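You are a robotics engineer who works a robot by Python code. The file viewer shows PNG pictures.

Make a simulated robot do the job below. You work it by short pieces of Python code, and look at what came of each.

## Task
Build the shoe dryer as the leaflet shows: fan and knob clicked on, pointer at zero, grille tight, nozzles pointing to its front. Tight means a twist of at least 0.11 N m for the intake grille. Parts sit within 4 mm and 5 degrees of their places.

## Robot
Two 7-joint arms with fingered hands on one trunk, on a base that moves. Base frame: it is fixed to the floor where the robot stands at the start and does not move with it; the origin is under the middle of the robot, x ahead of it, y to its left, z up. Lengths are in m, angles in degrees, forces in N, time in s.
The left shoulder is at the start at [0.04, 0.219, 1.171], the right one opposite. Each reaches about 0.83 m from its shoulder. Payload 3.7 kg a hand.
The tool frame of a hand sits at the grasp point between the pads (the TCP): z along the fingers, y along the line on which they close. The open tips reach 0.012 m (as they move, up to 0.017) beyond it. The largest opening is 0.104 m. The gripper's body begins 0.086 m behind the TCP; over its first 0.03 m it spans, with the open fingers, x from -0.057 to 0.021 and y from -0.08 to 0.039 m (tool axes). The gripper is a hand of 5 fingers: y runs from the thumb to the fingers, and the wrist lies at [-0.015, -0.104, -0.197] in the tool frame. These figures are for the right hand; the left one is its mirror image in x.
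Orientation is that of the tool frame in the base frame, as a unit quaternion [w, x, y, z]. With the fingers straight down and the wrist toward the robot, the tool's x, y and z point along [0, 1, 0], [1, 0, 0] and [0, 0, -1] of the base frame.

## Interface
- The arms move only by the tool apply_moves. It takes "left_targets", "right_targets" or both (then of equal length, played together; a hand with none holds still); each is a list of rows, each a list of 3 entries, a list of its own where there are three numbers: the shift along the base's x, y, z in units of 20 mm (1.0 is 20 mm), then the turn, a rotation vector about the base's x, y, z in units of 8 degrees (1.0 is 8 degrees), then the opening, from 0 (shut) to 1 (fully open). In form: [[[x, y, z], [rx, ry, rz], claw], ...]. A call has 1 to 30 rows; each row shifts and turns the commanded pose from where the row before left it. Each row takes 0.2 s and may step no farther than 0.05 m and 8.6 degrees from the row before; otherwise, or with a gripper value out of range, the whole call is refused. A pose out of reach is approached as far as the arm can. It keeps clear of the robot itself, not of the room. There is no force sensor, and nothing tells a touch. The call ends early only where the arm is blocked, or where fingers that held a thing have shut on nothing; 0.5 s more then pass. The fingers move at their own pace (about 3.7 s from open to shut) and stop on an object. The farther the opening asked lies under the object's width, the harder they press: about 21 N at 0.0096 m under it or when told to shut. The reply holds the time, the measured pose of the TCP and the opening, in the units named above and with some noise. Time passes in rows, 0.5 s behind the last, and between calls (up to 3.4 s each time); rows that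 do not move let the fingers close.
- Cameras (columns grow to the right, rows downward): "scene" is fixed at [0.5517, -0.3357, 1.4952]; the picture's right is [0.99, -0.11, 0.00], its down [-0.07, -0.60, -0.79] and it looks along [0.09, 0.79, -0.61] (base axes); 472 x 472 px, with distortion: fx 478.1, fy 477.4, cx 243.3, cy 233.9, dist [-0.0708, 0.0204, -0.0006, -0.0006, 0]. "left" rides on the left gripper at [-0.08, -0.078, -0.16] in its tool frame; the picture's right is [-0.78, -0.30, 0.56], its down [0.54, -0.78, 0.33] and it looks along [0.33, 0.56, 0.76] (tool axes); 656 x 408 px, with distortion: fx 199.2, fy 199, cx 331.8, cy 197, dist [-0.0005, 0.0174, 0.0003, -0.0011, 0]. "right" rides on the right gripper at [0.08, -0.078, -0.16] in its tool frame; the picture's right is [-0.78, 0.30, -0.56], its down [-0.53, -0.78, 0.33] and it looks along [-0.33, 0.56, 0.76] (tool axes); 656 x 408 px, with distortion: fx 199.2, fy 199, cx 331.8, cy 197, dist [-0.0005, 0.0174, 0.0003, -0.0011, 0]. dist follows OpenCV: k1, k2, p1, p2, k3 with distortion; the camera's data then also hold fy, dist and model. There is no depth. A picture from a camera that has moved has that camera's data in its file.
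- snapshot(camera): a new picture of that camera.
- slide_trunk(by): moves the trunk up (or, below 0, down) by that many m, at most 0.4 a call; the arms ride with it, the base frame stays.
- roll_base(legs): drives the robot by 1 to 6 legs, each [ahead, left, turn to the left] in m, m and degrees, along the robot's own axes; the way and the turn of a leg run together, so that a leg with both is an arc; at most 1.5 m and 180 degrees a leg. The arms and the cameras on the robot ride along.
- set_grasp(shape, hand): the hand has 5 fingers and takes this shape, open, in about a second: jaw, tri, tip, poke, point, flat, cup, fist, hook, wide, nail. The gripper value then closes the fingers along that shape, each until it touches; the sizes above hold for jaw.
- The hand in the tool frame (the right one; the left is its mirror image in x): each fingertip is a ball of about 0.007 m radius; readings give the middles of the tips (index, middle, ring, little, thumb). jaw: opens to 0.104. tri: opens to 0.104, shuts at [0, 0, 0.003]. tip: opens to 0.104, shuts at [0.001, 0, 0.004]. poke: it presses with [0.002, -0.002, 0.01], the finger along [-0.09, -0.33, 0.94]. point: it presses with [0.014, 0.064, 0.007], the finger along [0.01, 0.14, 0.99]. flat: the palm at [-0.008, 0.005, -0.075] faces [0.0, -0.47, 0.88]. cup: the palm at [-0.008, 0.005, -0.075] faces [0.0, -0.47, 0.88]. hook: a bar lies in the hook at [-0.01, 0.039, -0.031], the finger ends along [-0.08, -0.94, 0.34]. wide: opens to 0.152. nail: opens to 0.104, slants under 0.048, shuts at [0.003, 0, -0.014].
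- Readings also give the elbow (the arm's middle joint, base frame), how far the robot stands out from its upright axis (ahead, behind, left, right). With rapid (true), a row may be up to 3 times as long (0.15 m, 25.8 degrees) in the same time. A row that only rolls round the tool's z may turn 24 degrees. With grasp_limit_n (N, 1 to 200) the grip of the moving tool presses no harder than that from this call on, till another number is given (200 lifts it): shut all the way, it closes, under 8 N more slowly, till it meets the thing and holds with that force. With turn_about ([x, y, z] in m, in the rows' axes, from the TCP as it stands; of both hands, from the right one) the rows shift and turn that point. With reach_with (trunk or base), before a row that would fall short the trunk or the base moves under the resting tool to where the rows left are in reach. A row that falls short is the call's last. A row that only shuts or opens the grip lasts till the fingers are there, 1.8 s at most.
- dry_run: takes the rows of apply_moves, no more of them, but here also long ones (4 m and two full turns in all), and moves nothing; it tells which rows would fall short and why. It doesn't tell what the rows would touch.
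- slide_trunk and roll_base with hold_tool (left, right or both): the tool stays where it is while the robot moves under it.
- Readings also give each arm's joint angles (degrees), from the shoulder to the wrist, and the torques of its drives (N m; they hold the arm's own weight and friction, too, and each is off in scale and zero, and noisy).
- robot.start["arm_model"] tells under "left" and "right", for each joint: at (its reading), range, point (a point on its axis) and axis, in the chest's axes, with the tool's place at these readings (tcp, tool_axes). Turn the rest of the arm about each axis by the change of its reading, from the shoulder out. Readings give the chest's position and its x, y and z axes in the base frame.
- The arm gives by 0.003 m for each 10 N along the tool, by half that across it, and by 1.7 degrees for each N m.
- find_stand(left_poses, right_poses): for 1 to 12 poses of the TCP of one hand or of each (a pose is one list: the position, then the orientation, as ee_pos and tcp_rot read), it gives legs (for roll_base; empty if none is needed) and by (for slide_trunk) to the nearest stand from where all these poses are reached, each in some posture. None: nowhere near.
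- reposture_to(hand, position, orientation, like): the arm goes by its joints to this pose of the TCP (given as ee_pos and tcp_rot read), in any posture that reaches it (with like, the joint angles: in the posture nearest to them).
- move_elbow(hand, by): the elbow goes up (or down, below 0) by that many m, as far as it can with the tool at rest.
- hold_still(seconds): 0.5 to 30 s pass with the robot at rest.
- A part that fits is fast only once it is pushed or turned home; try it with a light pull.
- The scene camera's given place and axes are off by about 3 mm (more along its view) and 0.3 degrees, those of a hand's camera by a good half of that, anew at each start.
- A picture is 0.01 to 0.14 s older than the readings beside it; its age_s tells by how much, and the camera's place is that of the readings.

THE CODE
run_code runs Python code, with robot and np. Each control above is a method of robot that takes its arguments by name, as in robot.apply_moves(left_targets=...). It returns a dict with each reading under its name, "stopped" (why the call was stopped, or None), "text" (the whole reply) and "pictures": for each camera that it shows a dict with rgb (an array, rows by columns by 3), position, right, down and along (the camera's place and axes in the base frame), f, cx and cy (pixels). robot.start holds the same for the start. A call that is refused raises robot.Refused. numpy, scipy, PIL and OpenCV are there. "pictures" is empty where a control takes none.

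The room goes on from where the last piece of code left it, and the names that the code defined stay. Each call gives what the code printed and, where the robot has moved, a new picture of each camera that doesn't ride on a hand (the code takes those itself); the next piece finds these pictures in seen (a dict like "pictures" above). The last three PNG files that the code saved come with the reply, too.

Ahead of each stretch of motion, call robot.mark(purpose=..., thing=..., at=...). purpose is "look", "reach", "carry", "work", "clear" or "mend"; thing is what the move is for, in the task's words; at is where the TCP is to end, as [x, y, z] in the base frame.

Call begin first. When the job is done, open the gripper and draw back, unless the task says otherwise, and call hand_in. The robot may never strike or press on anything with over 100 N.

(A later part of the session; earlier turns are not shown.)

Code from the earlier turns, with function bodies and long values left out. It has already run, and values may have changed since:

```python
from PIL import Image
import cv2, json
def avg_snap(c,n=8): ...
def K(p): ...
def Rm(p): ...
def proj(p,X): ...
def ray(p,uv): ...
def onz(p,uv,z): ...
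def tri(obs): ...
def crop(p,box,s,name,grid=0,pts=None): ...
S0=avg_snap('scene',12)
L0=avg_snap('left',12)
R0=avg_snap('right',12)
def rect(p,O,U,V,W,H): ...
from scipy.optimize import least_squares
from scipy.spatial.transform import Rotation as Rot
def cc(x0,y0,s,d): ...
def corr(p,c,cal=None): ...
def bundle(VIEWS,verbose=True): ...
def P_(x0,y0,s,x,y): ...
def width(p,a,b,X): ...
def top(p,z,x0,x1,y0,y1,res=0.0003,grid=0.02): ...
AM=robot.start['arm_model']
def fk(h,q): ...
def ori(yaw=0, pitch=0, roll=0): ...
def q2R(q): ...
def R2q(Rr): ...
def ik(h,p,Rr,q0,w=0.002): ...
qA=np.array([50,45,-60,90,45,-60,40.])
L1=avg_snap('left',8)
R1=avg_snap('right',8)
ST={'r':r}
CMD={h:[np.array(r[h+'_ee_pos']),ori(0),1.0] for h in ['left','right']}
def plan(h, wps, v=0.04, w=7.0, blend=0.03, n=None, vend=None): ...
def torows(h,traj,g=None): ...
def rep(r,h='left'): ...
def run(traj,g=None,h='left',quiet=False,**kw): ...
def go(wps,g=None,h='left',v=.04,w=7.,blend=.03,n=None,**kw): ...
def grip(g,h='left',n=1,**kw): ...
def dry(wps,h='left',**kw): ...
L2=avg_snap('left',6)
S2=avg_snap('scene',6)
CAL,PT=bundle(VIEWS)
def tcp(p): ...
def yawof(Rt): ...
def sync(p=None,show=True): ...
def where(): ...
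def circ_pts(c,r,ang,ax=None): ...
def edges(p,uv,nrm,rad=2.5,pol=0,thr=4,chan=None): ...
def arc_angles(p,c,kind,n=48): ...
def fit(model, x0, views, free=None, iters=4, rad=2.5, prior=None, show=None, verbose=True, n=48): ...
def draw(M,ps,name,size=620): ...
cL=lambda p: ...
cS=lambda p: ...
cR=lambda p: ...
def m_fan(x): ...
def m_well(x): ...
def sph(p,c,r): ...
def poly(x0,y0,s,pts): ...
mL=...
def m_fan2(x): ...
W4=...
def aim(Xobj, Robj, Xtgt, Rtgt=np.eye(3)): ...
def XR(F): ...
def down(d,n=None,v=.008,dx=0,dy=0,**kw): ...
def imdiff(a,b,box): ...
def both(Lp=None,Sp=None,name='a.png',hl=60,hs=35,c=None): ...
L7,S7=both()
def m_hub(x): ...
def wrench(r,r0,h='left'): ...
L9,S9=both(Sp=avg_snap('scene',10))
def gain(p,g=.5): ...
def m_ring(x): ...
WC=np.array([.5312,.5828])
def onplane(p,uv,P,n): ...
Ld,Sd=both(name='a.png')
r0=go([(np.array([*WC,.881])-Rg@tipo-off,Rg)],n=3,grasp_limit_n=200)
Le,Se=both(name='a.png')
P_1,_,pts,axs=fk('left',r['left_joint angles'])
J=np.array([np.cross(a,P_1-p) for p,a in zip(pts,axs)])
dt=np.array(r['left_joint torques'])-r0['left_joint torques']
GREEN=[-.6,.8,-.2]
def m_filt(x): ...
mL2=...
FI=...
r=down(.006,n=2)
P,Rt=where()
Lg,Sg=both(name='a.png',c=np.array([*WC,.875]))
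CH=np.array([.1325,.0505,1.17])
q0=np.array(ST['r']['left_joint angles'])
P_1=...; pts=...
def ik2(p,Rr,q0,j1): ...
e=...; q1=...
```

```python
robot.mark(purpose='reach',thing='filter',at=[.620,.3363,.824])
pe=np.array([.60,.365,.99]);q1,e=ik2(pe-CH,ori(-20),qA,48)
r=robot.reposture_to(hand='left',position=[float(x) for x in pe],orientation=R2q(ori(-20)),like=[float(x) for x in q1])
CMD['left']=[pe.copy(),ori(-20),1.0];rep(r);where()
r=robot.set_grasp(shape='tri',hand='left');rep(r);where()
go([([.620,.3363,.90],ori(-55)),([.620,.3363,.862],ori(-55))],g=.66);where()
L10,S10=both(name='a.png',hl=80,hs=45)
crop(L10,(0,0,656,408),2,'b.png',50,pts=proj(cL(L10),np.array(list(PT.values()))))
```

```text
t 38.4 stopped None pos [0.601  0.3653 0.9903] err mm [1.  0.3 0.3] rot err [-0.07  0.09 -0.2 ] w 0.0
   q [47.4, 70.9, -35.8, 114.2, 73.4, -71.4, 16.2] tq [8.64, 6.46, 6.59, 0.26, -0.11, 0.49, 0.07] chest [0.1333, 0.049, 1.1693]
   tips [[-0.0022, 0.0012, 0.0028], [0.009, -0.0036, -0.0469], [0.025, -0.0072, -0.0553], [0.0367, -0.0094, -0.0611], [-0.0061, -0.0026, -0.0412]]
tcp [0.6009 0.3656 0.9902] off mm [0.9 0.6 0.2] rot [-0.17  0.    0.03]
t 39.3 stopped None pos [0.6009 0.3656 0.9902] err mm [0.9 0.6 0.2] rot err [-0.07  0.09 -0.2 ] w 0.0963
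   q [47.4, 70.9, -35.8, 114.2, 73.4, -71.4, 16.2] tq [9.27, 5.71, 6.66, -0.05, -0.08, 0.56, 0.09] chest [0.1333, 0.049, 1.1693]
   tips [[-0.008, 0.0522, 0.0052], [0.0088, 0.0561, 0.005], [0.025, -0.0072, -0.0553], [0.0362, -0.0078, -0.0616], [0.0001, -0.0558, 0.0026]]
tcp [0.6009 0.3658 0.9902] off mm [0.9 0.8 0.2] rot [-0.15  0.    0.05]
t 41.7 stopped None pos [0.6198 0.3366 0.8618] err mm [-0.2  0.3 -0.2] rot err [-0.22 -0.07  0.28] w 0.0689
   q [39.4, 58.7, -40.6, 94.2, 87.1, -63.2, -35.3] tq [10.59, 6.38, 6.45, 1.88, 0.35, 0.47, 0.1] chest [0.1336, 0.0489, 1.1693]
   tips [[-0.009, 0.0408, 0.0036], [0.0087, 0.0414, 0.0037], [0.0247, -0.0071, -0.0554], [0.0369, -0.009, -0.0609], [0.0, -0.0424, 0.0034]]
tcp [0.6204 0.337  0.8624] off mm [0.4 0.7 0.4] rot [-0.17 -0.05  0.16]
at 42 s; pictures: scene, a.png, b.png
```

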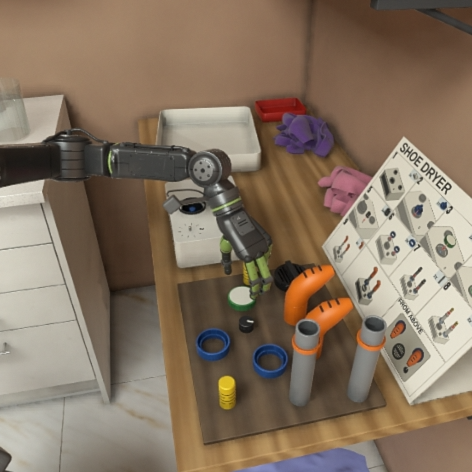

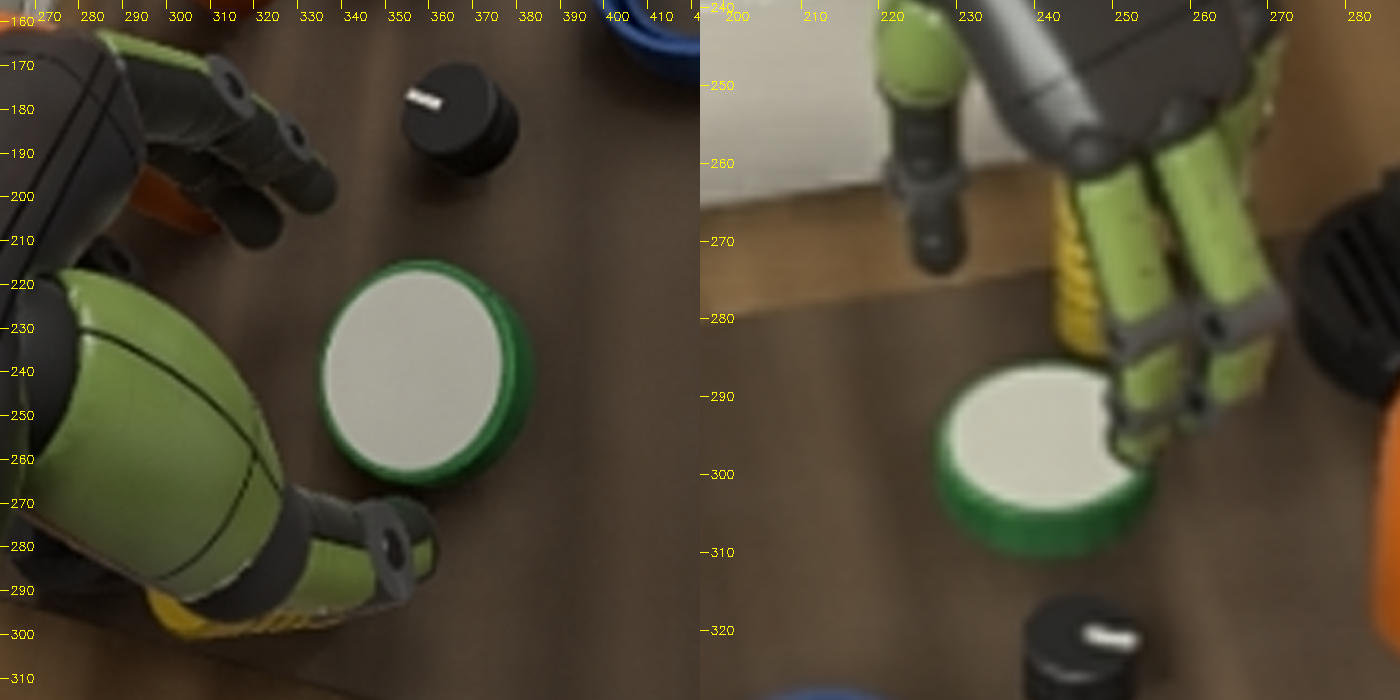

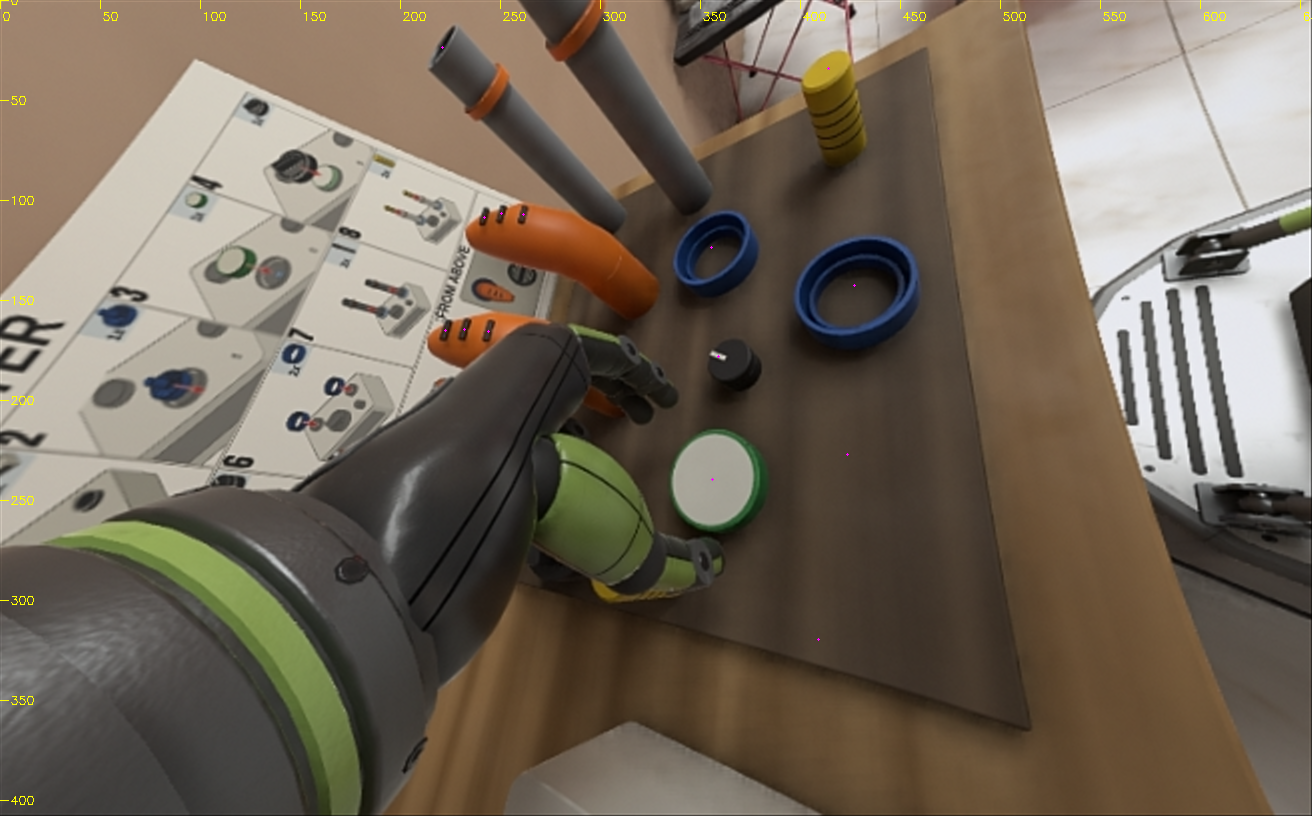

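```python
FI=fit(m_filt,FI,[(cL(L10),None),(cL(L2),mL2),(cS(Se),None),(cL(Lg),None)],show='b.png')
go([([.6199,.3360,.8238],None)],v=.02);where()
r=grip(0,grasp_limit_n=8)
L11,S11=both(name='a.png',hl=70,hs=40)
```

```text
{'x': 0.6199, 'y': 0.3357, 'z': 0.8101, 'h': 0.0149, 'h2': 0.0164, 'r': 0.0274, 'rw': 0.0253} med res 0.24 n 320
t 42.9 stopped None pos [0.6213 0.336  0.8227] err mm [ 1.4  0.  -1.1] rot err [-0.25  0.04  0.02] w 0.0689
   q [36.1, 56.9, -41.5, 91.4, 85.8, -59.4, -38.4] tq [10.71, 6.08, 6.48, 1.72, 0.46, 0.26, 0.07] chest [0.1336, 0.0495, 1.1695]
   tips [[-0.009, 0.0408, 0.0036], [0.0087, 0.0414, 0.0037], [0.0247, -0.0071, -0.0554], [0.0369, -0.009, -0.0609], [0.0, -0.0424, 0.0034]]
tcp [0.6197 0.3356 0.825 ] off mm [-0.2 -0.4  1.2] rot [-0.18 -0.1   0.15]
t 44.6 stopped None pos [0.6215 0.3365 0.8225] err mm [ 1.6  0.5 -1.3] rot err [-0.22 -0.07  0.06] w 0.0476
   q [36.1, 56.9, -41.5, 91.4, 85.8, -59.4, -38.5] tq [10.48, 6.47, 6.22, 1.54, 0.51, 0.31, 0.06] chest [0.1335, 0.0495, 1.1695]
   tips [[-0.0085, 0.0296, 0.0044], [0.0093, 0.0298, 0.0038], [0.0251, -0.0073, -0.0617], [0.0341, -0.008, -0.0666], [0.0003, -0.0339, 0.0029]]
at 45 s; pictures: scene, b.png, a.png
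```

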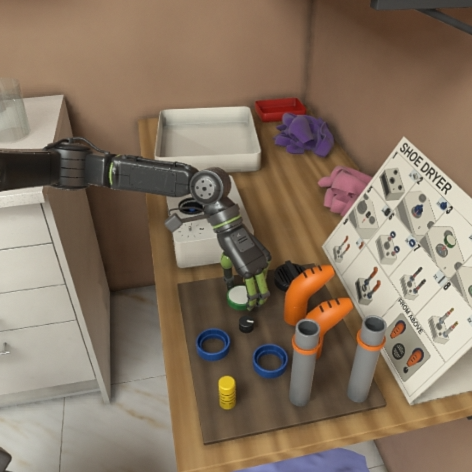

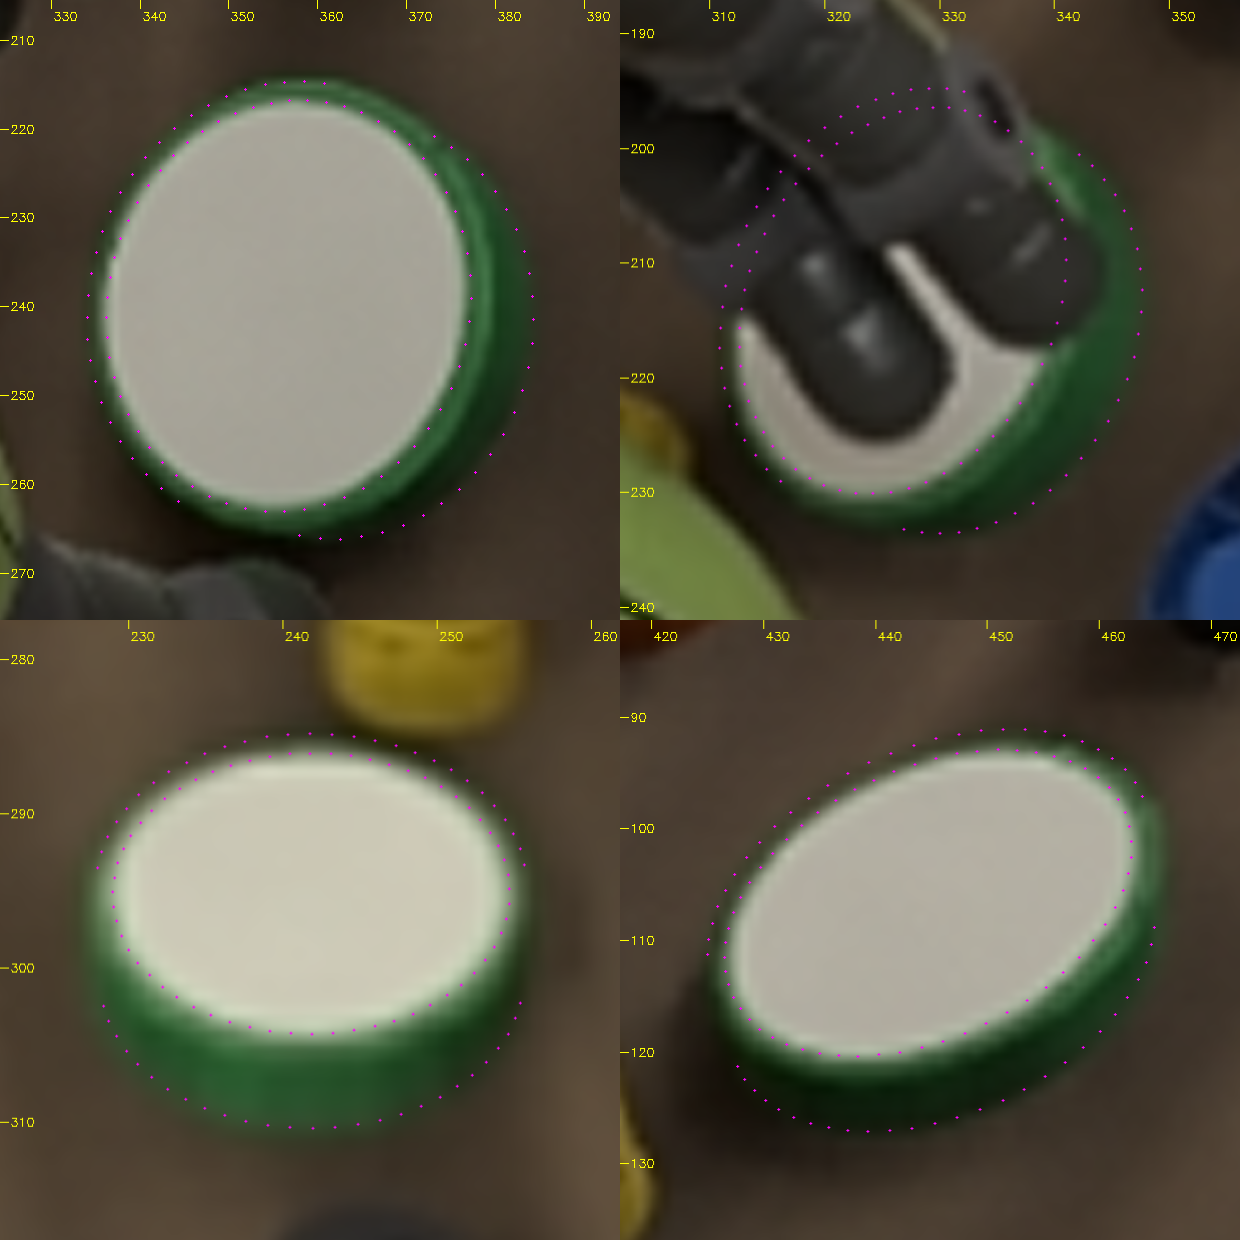

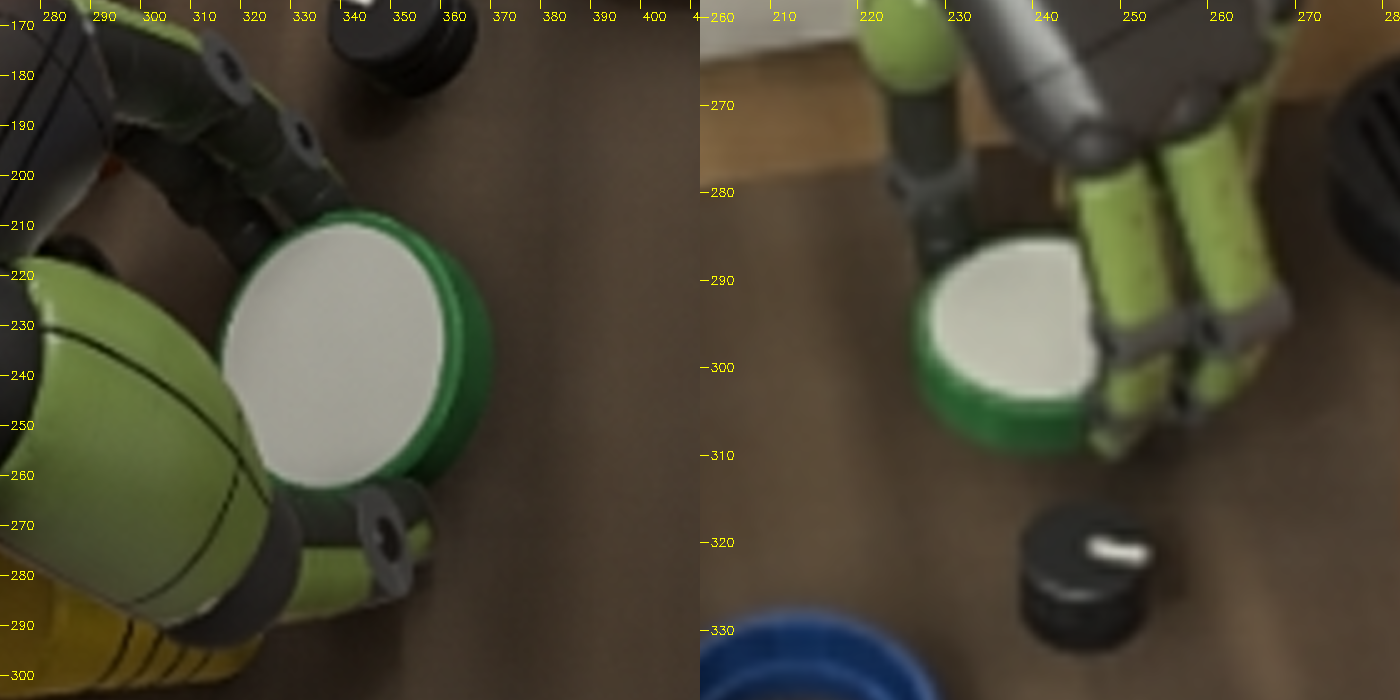

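```python
robot.mark(purpose='carry',thing='filter',at=[.532,.582,.892])
p0=CMD['left'][0]
go([(p0+[-.004,-.004,.08],None),([.595,.40,.93],None),([.538,.565,.925],None),([.532,.582,.903],None)],v=.035)
P,Rt=where()
L12,S12=both(name='a.png',hl=70,hs=40)
mT=[poly(272,165,5,[(0,250),(120,270),(225,380),(285,490),(420,475),(440,530),(400,590),(230,650),(0,650)])]
def tipmask(p,P,Rt,r,rad=.009):
    out=[]
    for i in [0,1,4]:
        t=np.array(r['left_fingertips'][i]);sg=-1 if i==4 else 1
        pts=np.vstack([sph(p,P+Rt@t,rad),sph(p,P+Rt@(t+[0,sg*.012,-.035]),rad+.003),sph(p,P+Rt@np.array([t[0],sg*.03,-.075]),rad+.003)])
        out.append(cv2.convexHull(pts.astype(np.float32)).reshape(-1,2))
    return out
def m_filt2(x): return [m_filt(x)[i] for i in (0,2)]
X=P+Rt@np.array([0,-.001,.014])
F12=fit(m_filt2,{**FI,'x':X[0],'y':X[1],'z':X[2],'tx':0,'ty':0},[(cL(L12),mT),(cS(S12),tipmask(cS(S12),P,Rt,ST['r'])[:2])],free=['x','y','z','tx','ty'],show='b.png',iters=6)
W12=fit(lambda x:m_well(x)[:1],W4,[(cL(L12),mT)],free=['x','y'],rad=1.5,show='c.png')
```

```text
t 48.2 stopped None pos [0.5324 0.5833 0.9032] err mm [0.4 1.3 0.2] rot err [0.15 0.29 0.17] w 0.0474
   q [24.8, 83.1, -29.4, 71.8, 121.3, -73.0, -77.1] tq [7.28, 12.47, 5.99, -0.24, 0.74, -0.18, 0.15] chest [0.1344, 0.0498, 1.1706]
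   tips [[-0.0085, 0.0296, 0.0044], [0.0093, 0.0298, 0.0038], [0.0249, -0.0035, -0.0664], [0.037, -0.0057, -0.0707], [0.0003, -0.0339, 0.0029]]
tcp [0.5308 0.5839 0.9044] off mm [-1.2  1.9  1.4] rot [0.13 0.23 0.16]
{'x': 0.5295, 'y': 0.5851, 'z': 0.8887, 'tx': -0.0156, 'ty': 0.0348} med res 0.14 n 89
{'x': 0.5306, 'y': 0.5825} med res 0.13 n 18
at 48 s; pictures: scene, a.png, b.png, c.png
```

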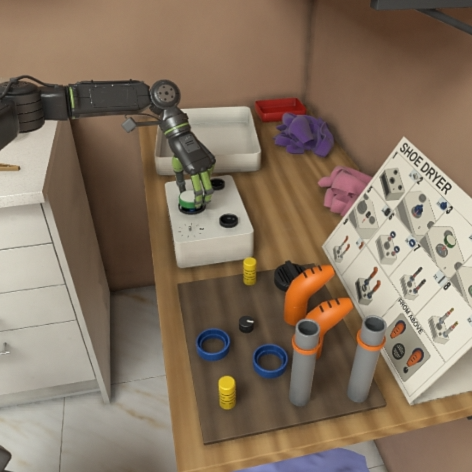

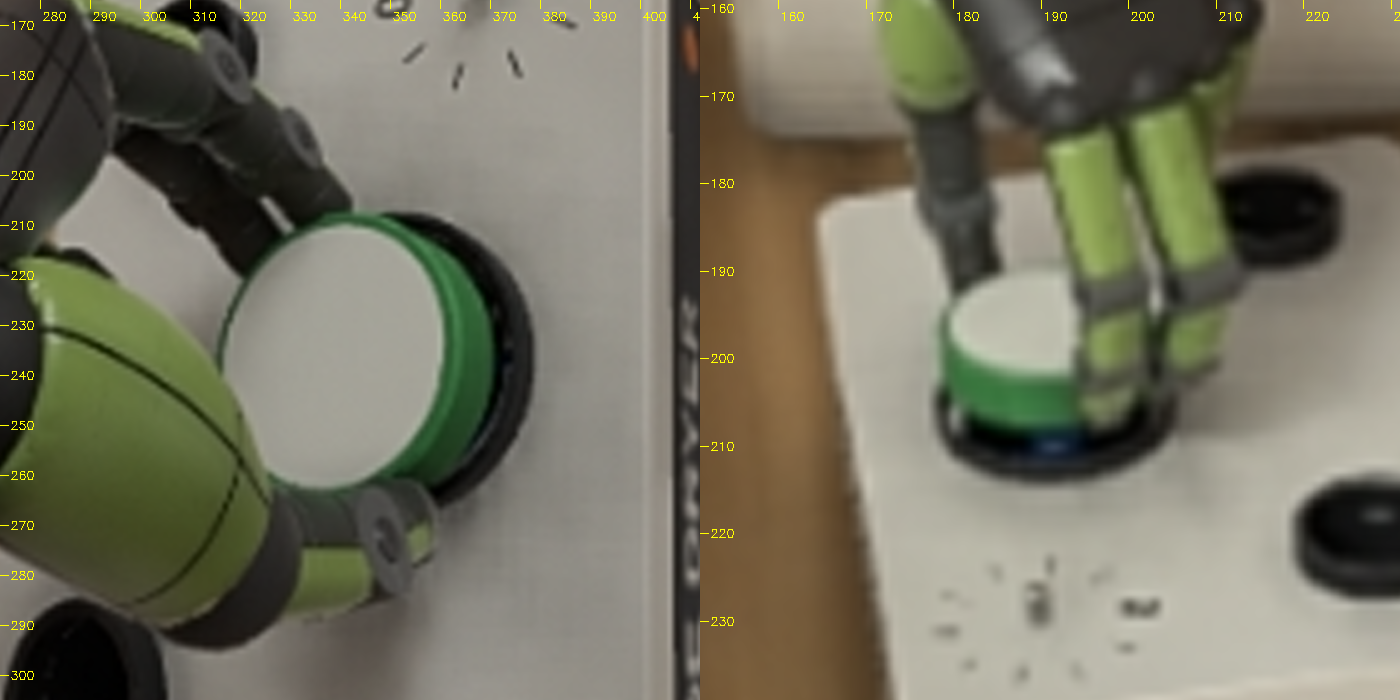

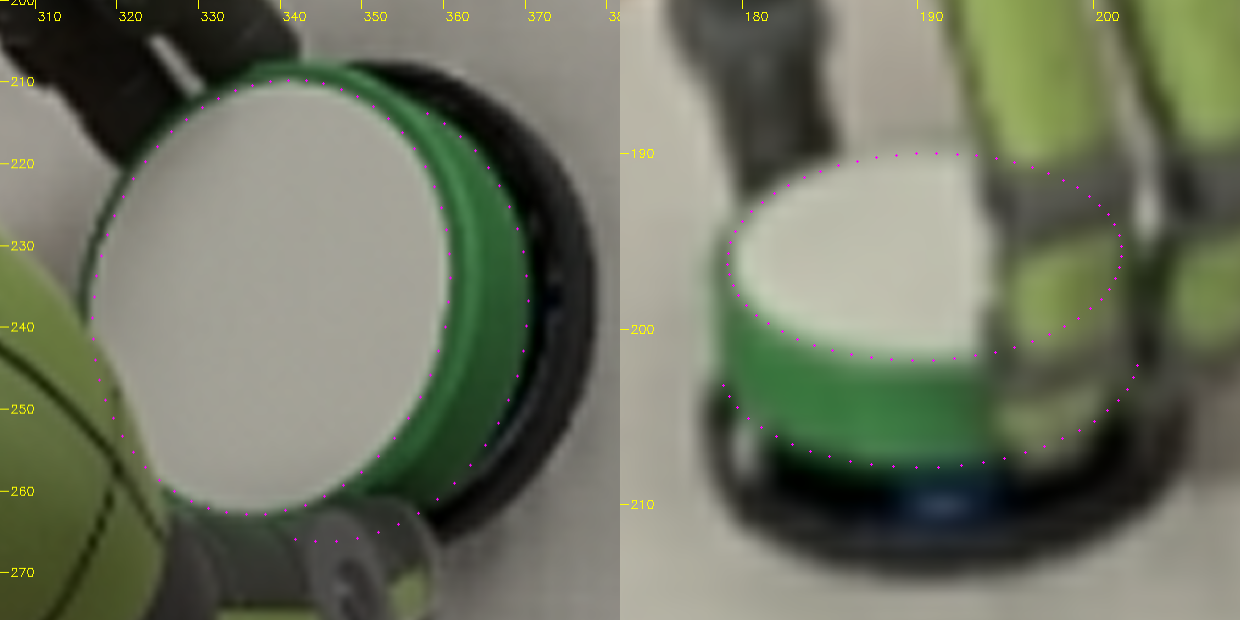

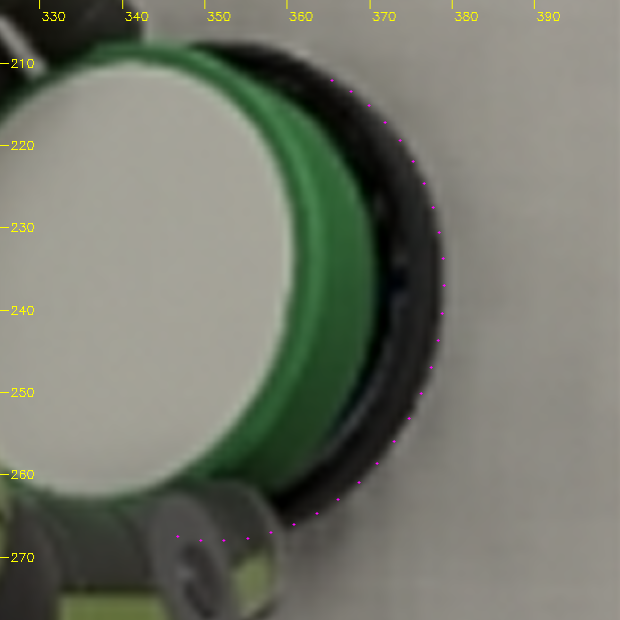

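```python
Xo,Ro=XR({**F12,'tx':F12['tx']*.8,'ty':F12['ty']*.8})
a1=aim(Xo,Ro,[.5308,.5826,.8850]);a2=aim(Xo,Ro,[.5308,.5826,.8772])
r0=ST['r']
run([a1,(a1[0]-[0,0,.002],a1[1]),(a1[0]-[0,0,.005],a1[1]),a2]);P,Rt=where();print(wrench(ST['r'],r0))
L13,S13=both(name='a.png',hl=70,hs=40)
F13=fit(m_filt2,{**FI,'x':.5308,'y':.5826,'z':.8772,'tx':0,'ty':0},[(cL(L13),mT),(cS(S13),tipmask(cS(S13),P,Rt,ST['r'])[:2])],free=['x','y','z','tx','ty'],show='b.png',iters=6)
```

```text
t 49.4 stopped None pos [0.5332 0.5794 0.8917] err mm [0.3 0.1 0.2] rot err [-0.09 -0.01  0.16] w 0.0475
   q [21.4, 84.4, -29.9, 73.7, 124.0, -68.2, -79.3] tq [5.43, 12.84, 5.51, -0.07, 0.73, -0.15, 0.13] chest [0.1343, 0.0498, 1.1707]
   tips [[-0.0085, 0.0296, 0.0044], [0.0093, 0.0298, 0.0038], [0.0249, -0.0035, -0.0664], [0.037, -0.0057, -0.0707], [0.0003, -0.0339, 0.0029]]
tcp [0.5315 0.5799 0.8933] off mm [-1.4  0.6  1.8] rot [0.05 0.11 0.12]
[ 0.  -0.2 -1.4]
{'x': 0.5308, 'y': 0.5818, 'z': 0.878, 'tx': -0.0042, 'ty': 0.003} med res 0.15 n 84
at 49 s; pictures: scene, a.png, b.png
```

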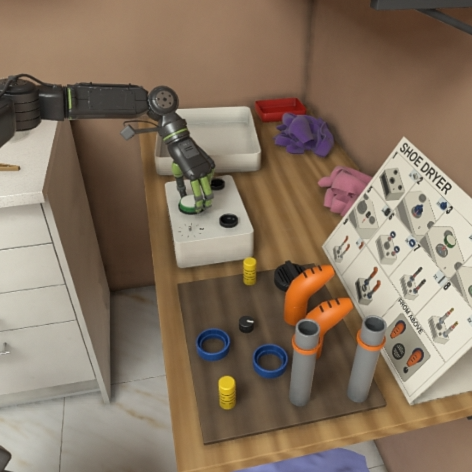

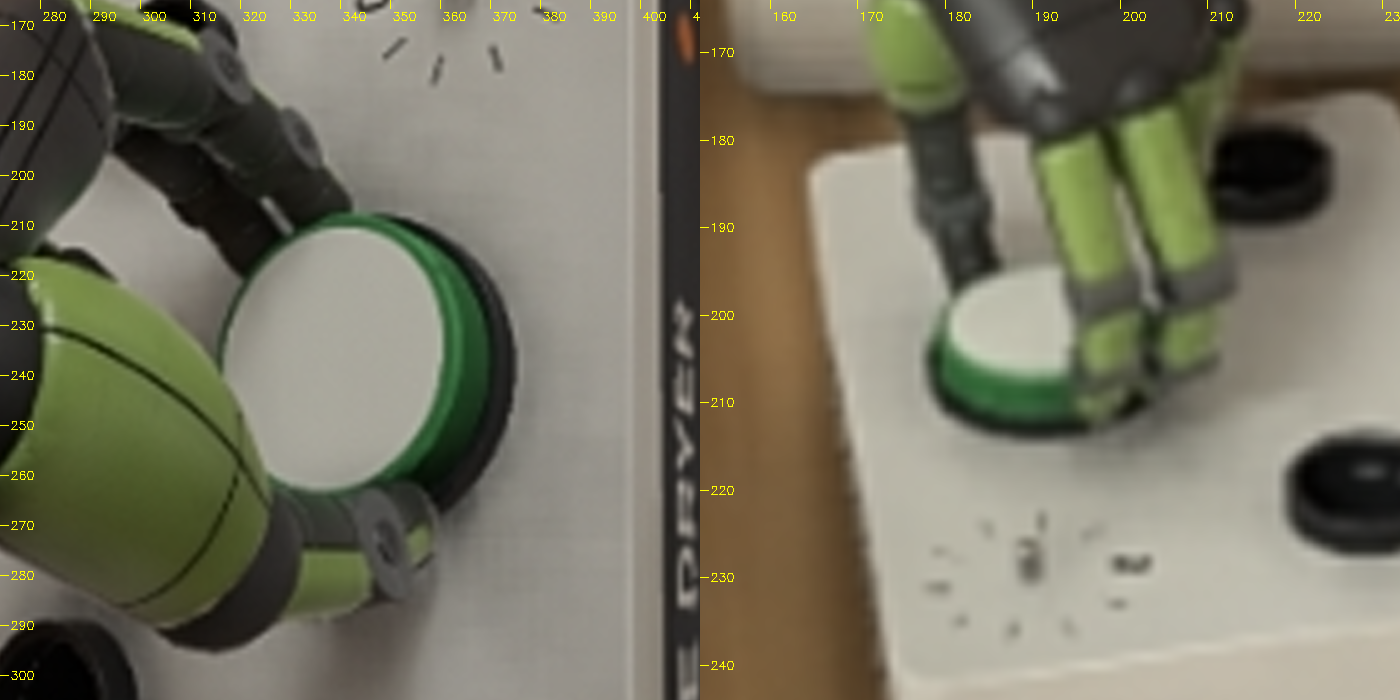

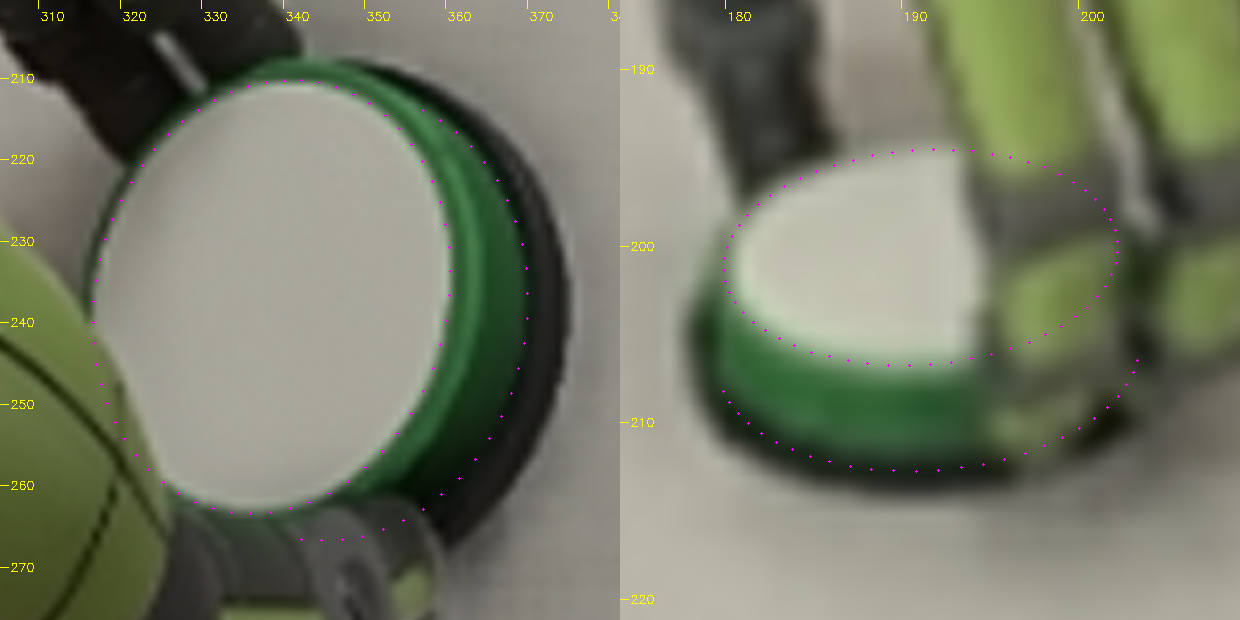

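```python
ims=[]
for p in [cL(L1),cR(R1),cL(Lg),cS(S0),cL(Ld),cR(R0)]:
    u,v=proj(p,[.73,.385,.825])[0];h=abs(proj(p,circ_pts([.73,.385,.825],.05,np.linspace(0,6.28,20)))-[u,v]).max()
    ims.append(cv2.resize(crop(gain(p,.6),(u-h,v-h,u+h,v+h),230/h,None,10),(460,460)))
Image.fromarray(np.vstack([np.hstack(ims[:3]),np.hstack(ims[3:])])).save('a.png')
WARM=[.6,0,-.6]
def m_gr(x):
    c,ax=XR(x);e=ax[:,2]
    return [dict(c=c+e*x['h'],r=x['r'],kind='far',pol=1,ax=ax,thr=3),dict(c=c,r=x['r'],kind='near',pol=1,ax=ax,thr=3)]
mS_noz=[poly(260,250,8,[(190,340),(250,235),(350,160),(420,140),(420,400)])]
GR=fit(m_gr,dict(x=.73,y=.385,z=.8098,h=.018,r=.035),[(cL(L1),None),(cR(R1),None),(cL(Lg),None),(cS(S0),mS_noz),(cR(R0),None),(cL(L0),None)],free=['x','y','h','r'],iters=6)
draw(m_gr(GR),[gain(p,.6) for p in [cL(L1),cR(R1),cL(Lg),cS(S0)]],'b.png')
robot.mark(purpose='clear',thing='filter',at=[.533,.579,.8905])
p0,R0_=CMD['left'][:2]
run([(p0+[0,.0004,-.001],R0_)]*3,g=[0,.64,.64])
L14,S14=both(name='c.png',hl=70,hs=40);P,Rt=tcp(L14)
F14=fit(lambda x:m_filt(x)[:1],{**FI,'x':.5308,'y':.5826,'z':.876,'tx':0,'ty':0},[(cL(L14),mT),(cS(S14),tipmask(cS(S14),P,Rt,ST['r'])[:2])],free=['x','y','z','tx','ty'],iters=6)
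```

```text
{'x': 0.7276, 'y': 0.3823, 'h': 0.0182, 'r': 0.0353} med res 0.15 n 220
t 51.1 stopped None pos [0.5334 0.5792 0.8912] err mm [ 0.5 -0.5  0.7] rot err [0.02 0.39 0.17] w 0.0682
   q [21.3, 84.2, -29.9, 73.6, 123.9, -68.1, -79.4] tq [6.68, 14.02, 6.43, -0.32, 0.76, -0.05, 0.1] chest [0.1343, 0.0498, 1.1706]
   tips [[-0.0093, 0.0403, 0.0036], [0.0091, 0.0396, 0.0042], [0.0254, -0.0062, -0.0566], [0.0376, -0.0084, -0.0622], [-0.0002, -0.042, 0.0035]]
{'x': 0.5307, 'y': 0.5819, 'z': 0.8756, 'tx': 0.0087, 'ty': 0.0162} med res 0.09 n 61
at 51 s; pictures: scene, a.png, b.png, c.png
```

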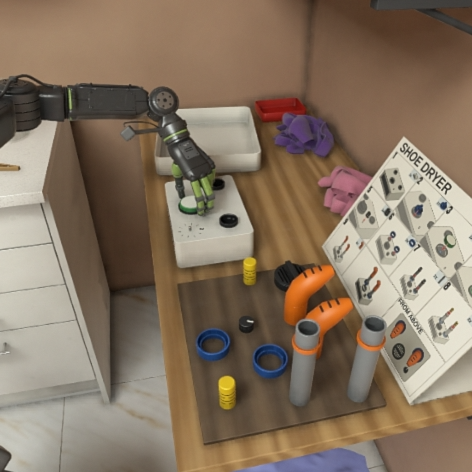

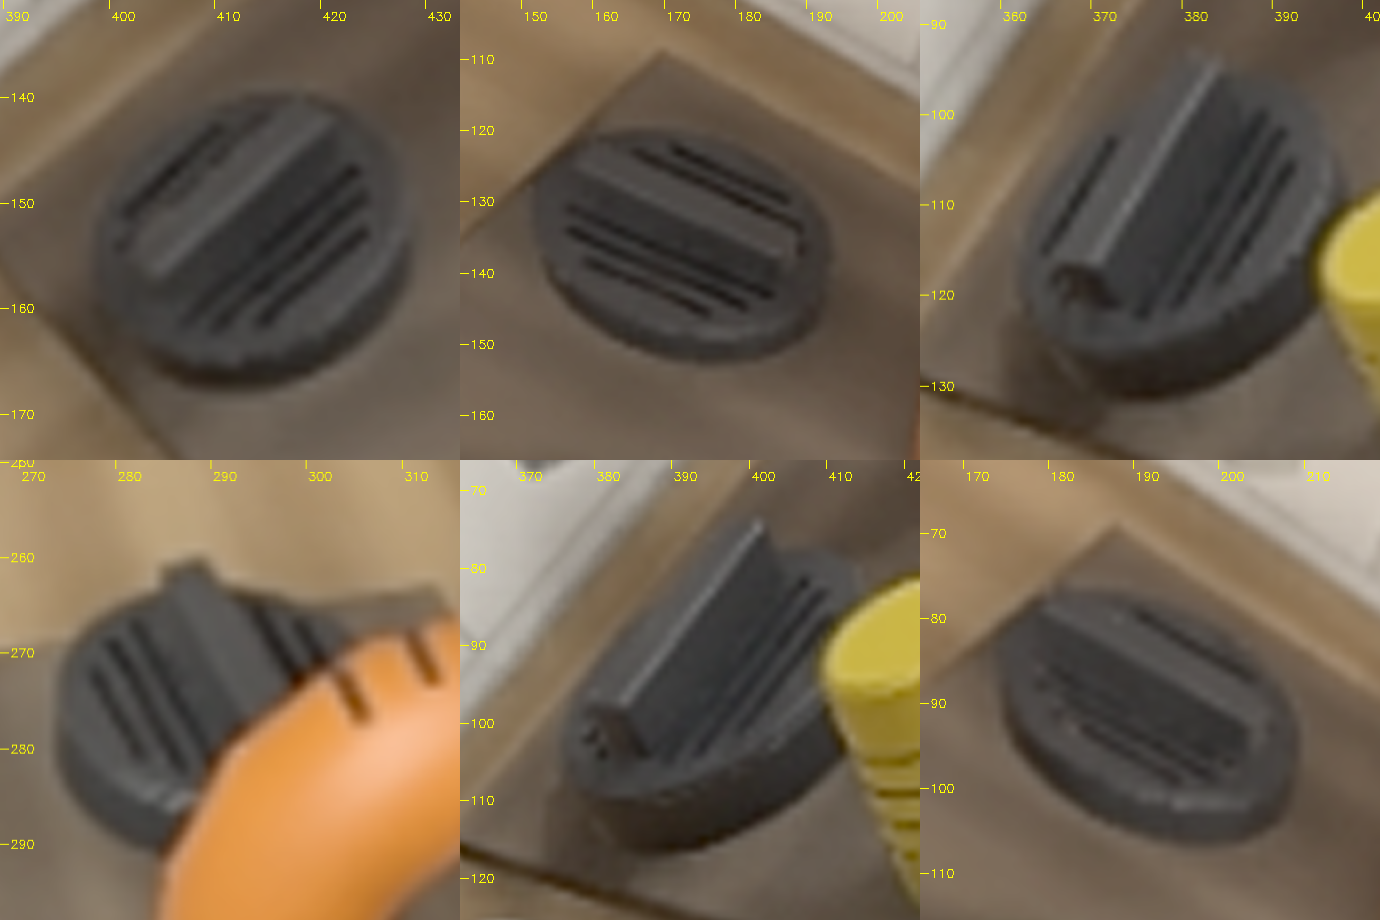

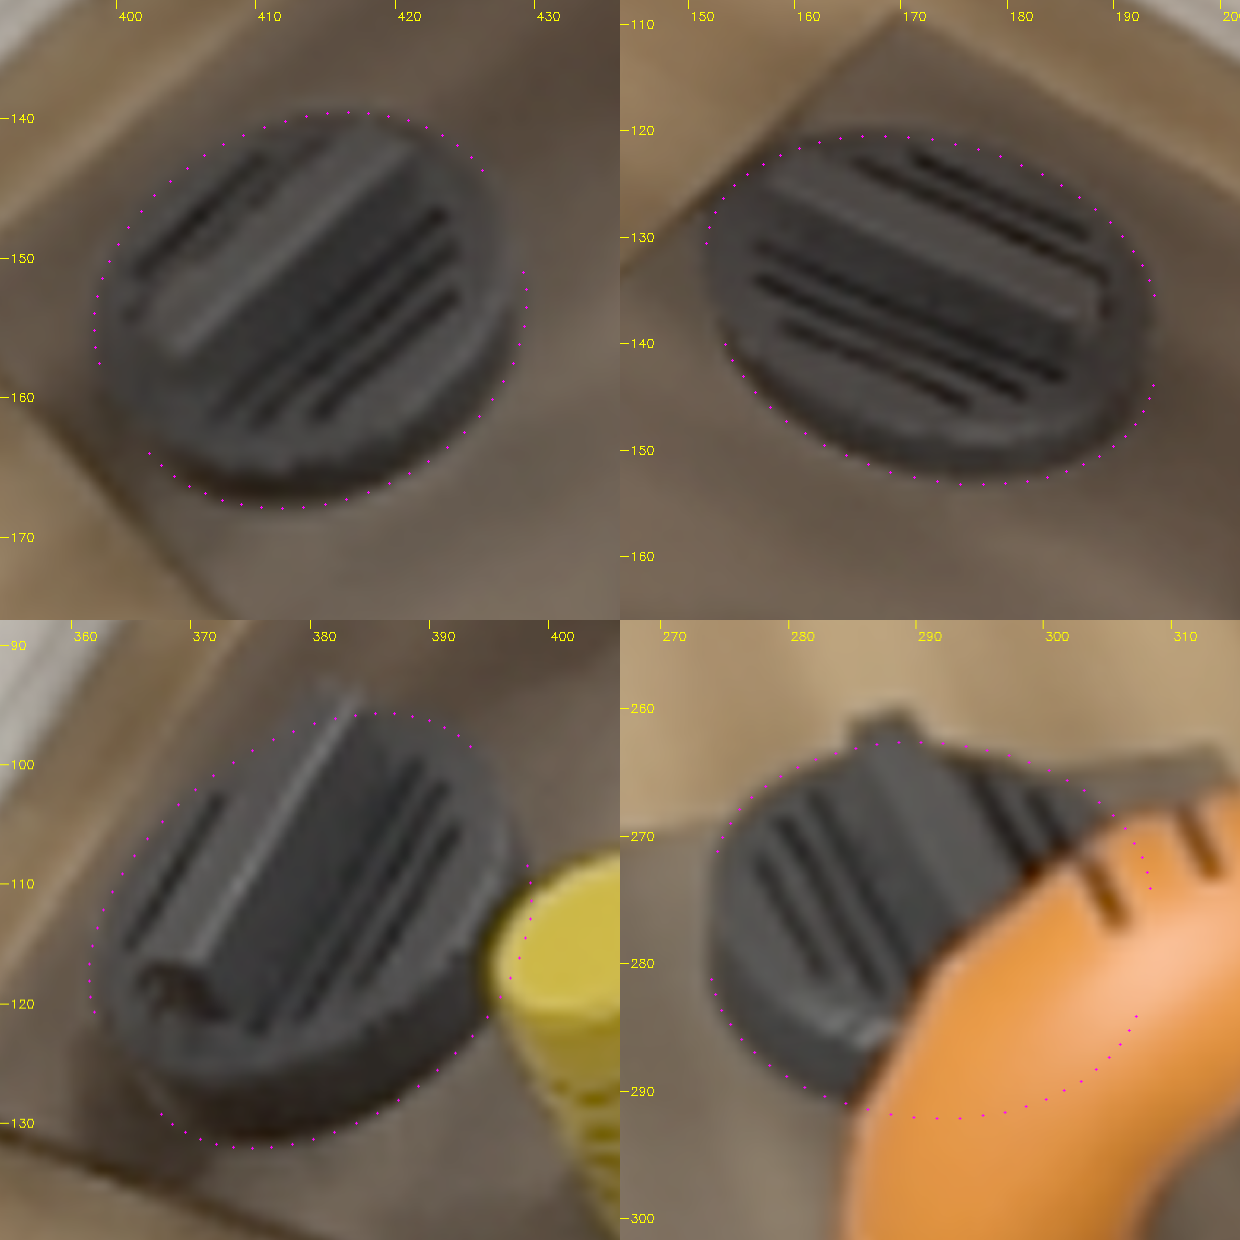

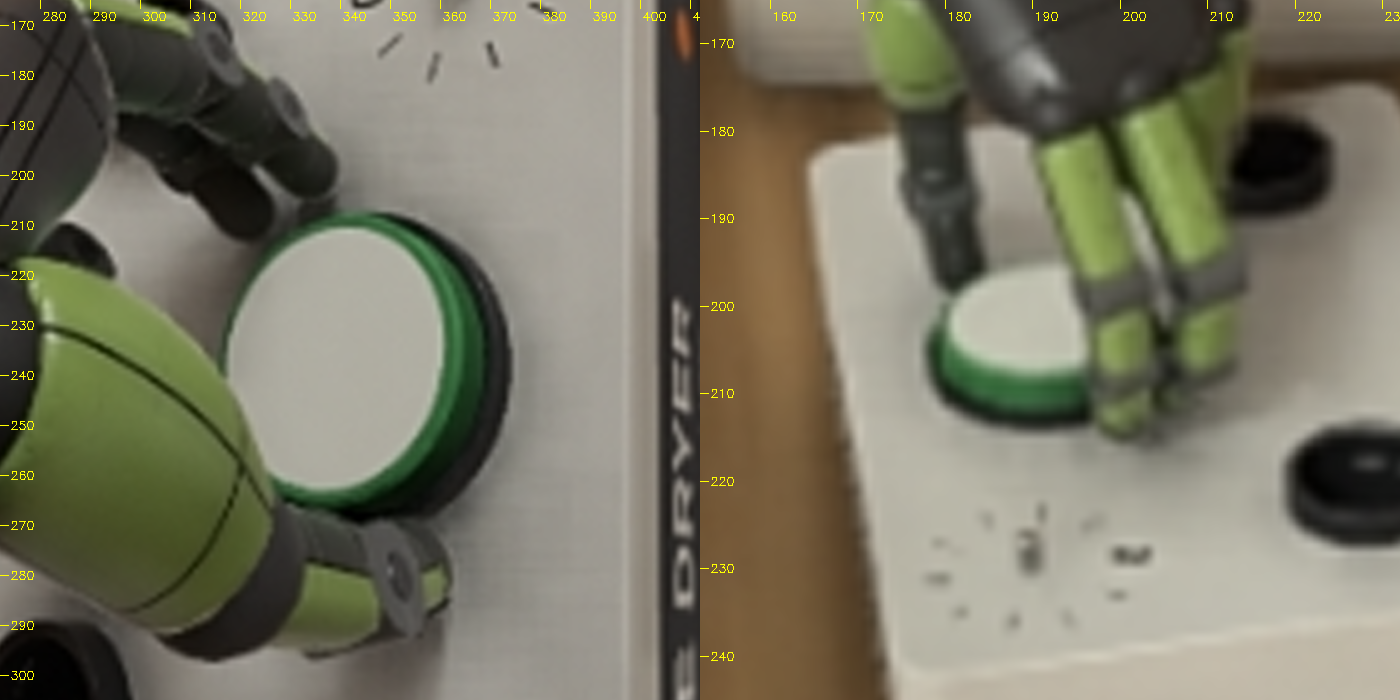

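```python
robot.mark(purpose='reach',thing='intake grille',at=[.7276,.3823,.824])
p0=CMD['left'][0]
go([(p0+[0,0,.045],None),([.60,.50,.945],ori(-42)),([.7276,.3823,.915],ori(-20)),([.7276,.3823,.868],None)],g=[.64,.64,.83]);where()
L15,S15=both(name='a.png',hl=80,hs=45)
GR=fit(m_gr,GR,[(cL(L15),None),(cL(L1),None),(cL(Lg),None),(cS(S0),mS_noz)],free=['x','y','h','r'],iters=6)
draw(m_gr(GR),[gain(p,.6) for p in [cL(L15),cS(S0)]],'b.png')
G15=fit(m_gr,GR,[(cL(L15),None)],free=['x','y'])
crop(L15,(0,0,656,408),2,'c.png',50)
print(ST['r']['left_elbow'])
```

```text
t 54.5 stopped None pos [0.7291 0.3835 0.8683] err mm [1.5 1.2 0.3] rot err [-0.29  0.22 -0.11] w 0.0882
   q [49.5, 48.8, -42.8, 77.4, 65.0, -60.5, -4.7] tq [13.27, 5.16, 6.06, 2.71, 0.21, 0.64, 0.06] chest [0.1334, 0.0489, 1.1702]
   tips [[-0.009, 0.0505, 0.004], [0.0094, 0.0499, 0.0034], [0.0251, -0.0075, -0.0554], [0.0361, -0.0084, -0.0617], [0.0001, -0.0522, 0.0028]]
tcp [0.7258 0.3843 0.8691] off mm [-1.8  2.   1.1] rot [-0.18  0.22 -0.04]
{'x': 0.7261, 'y': 0.3827, 'h': 0.0177, 'r': 0.0349} med res 0.40 n 127
{'x': 0.7245, 'y': 0.3828} med res 0.39 n 40
[0.3449, 0.4971, 1.0389]
at 55 s; pictures: scene, a.png, b.png, c.png
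```

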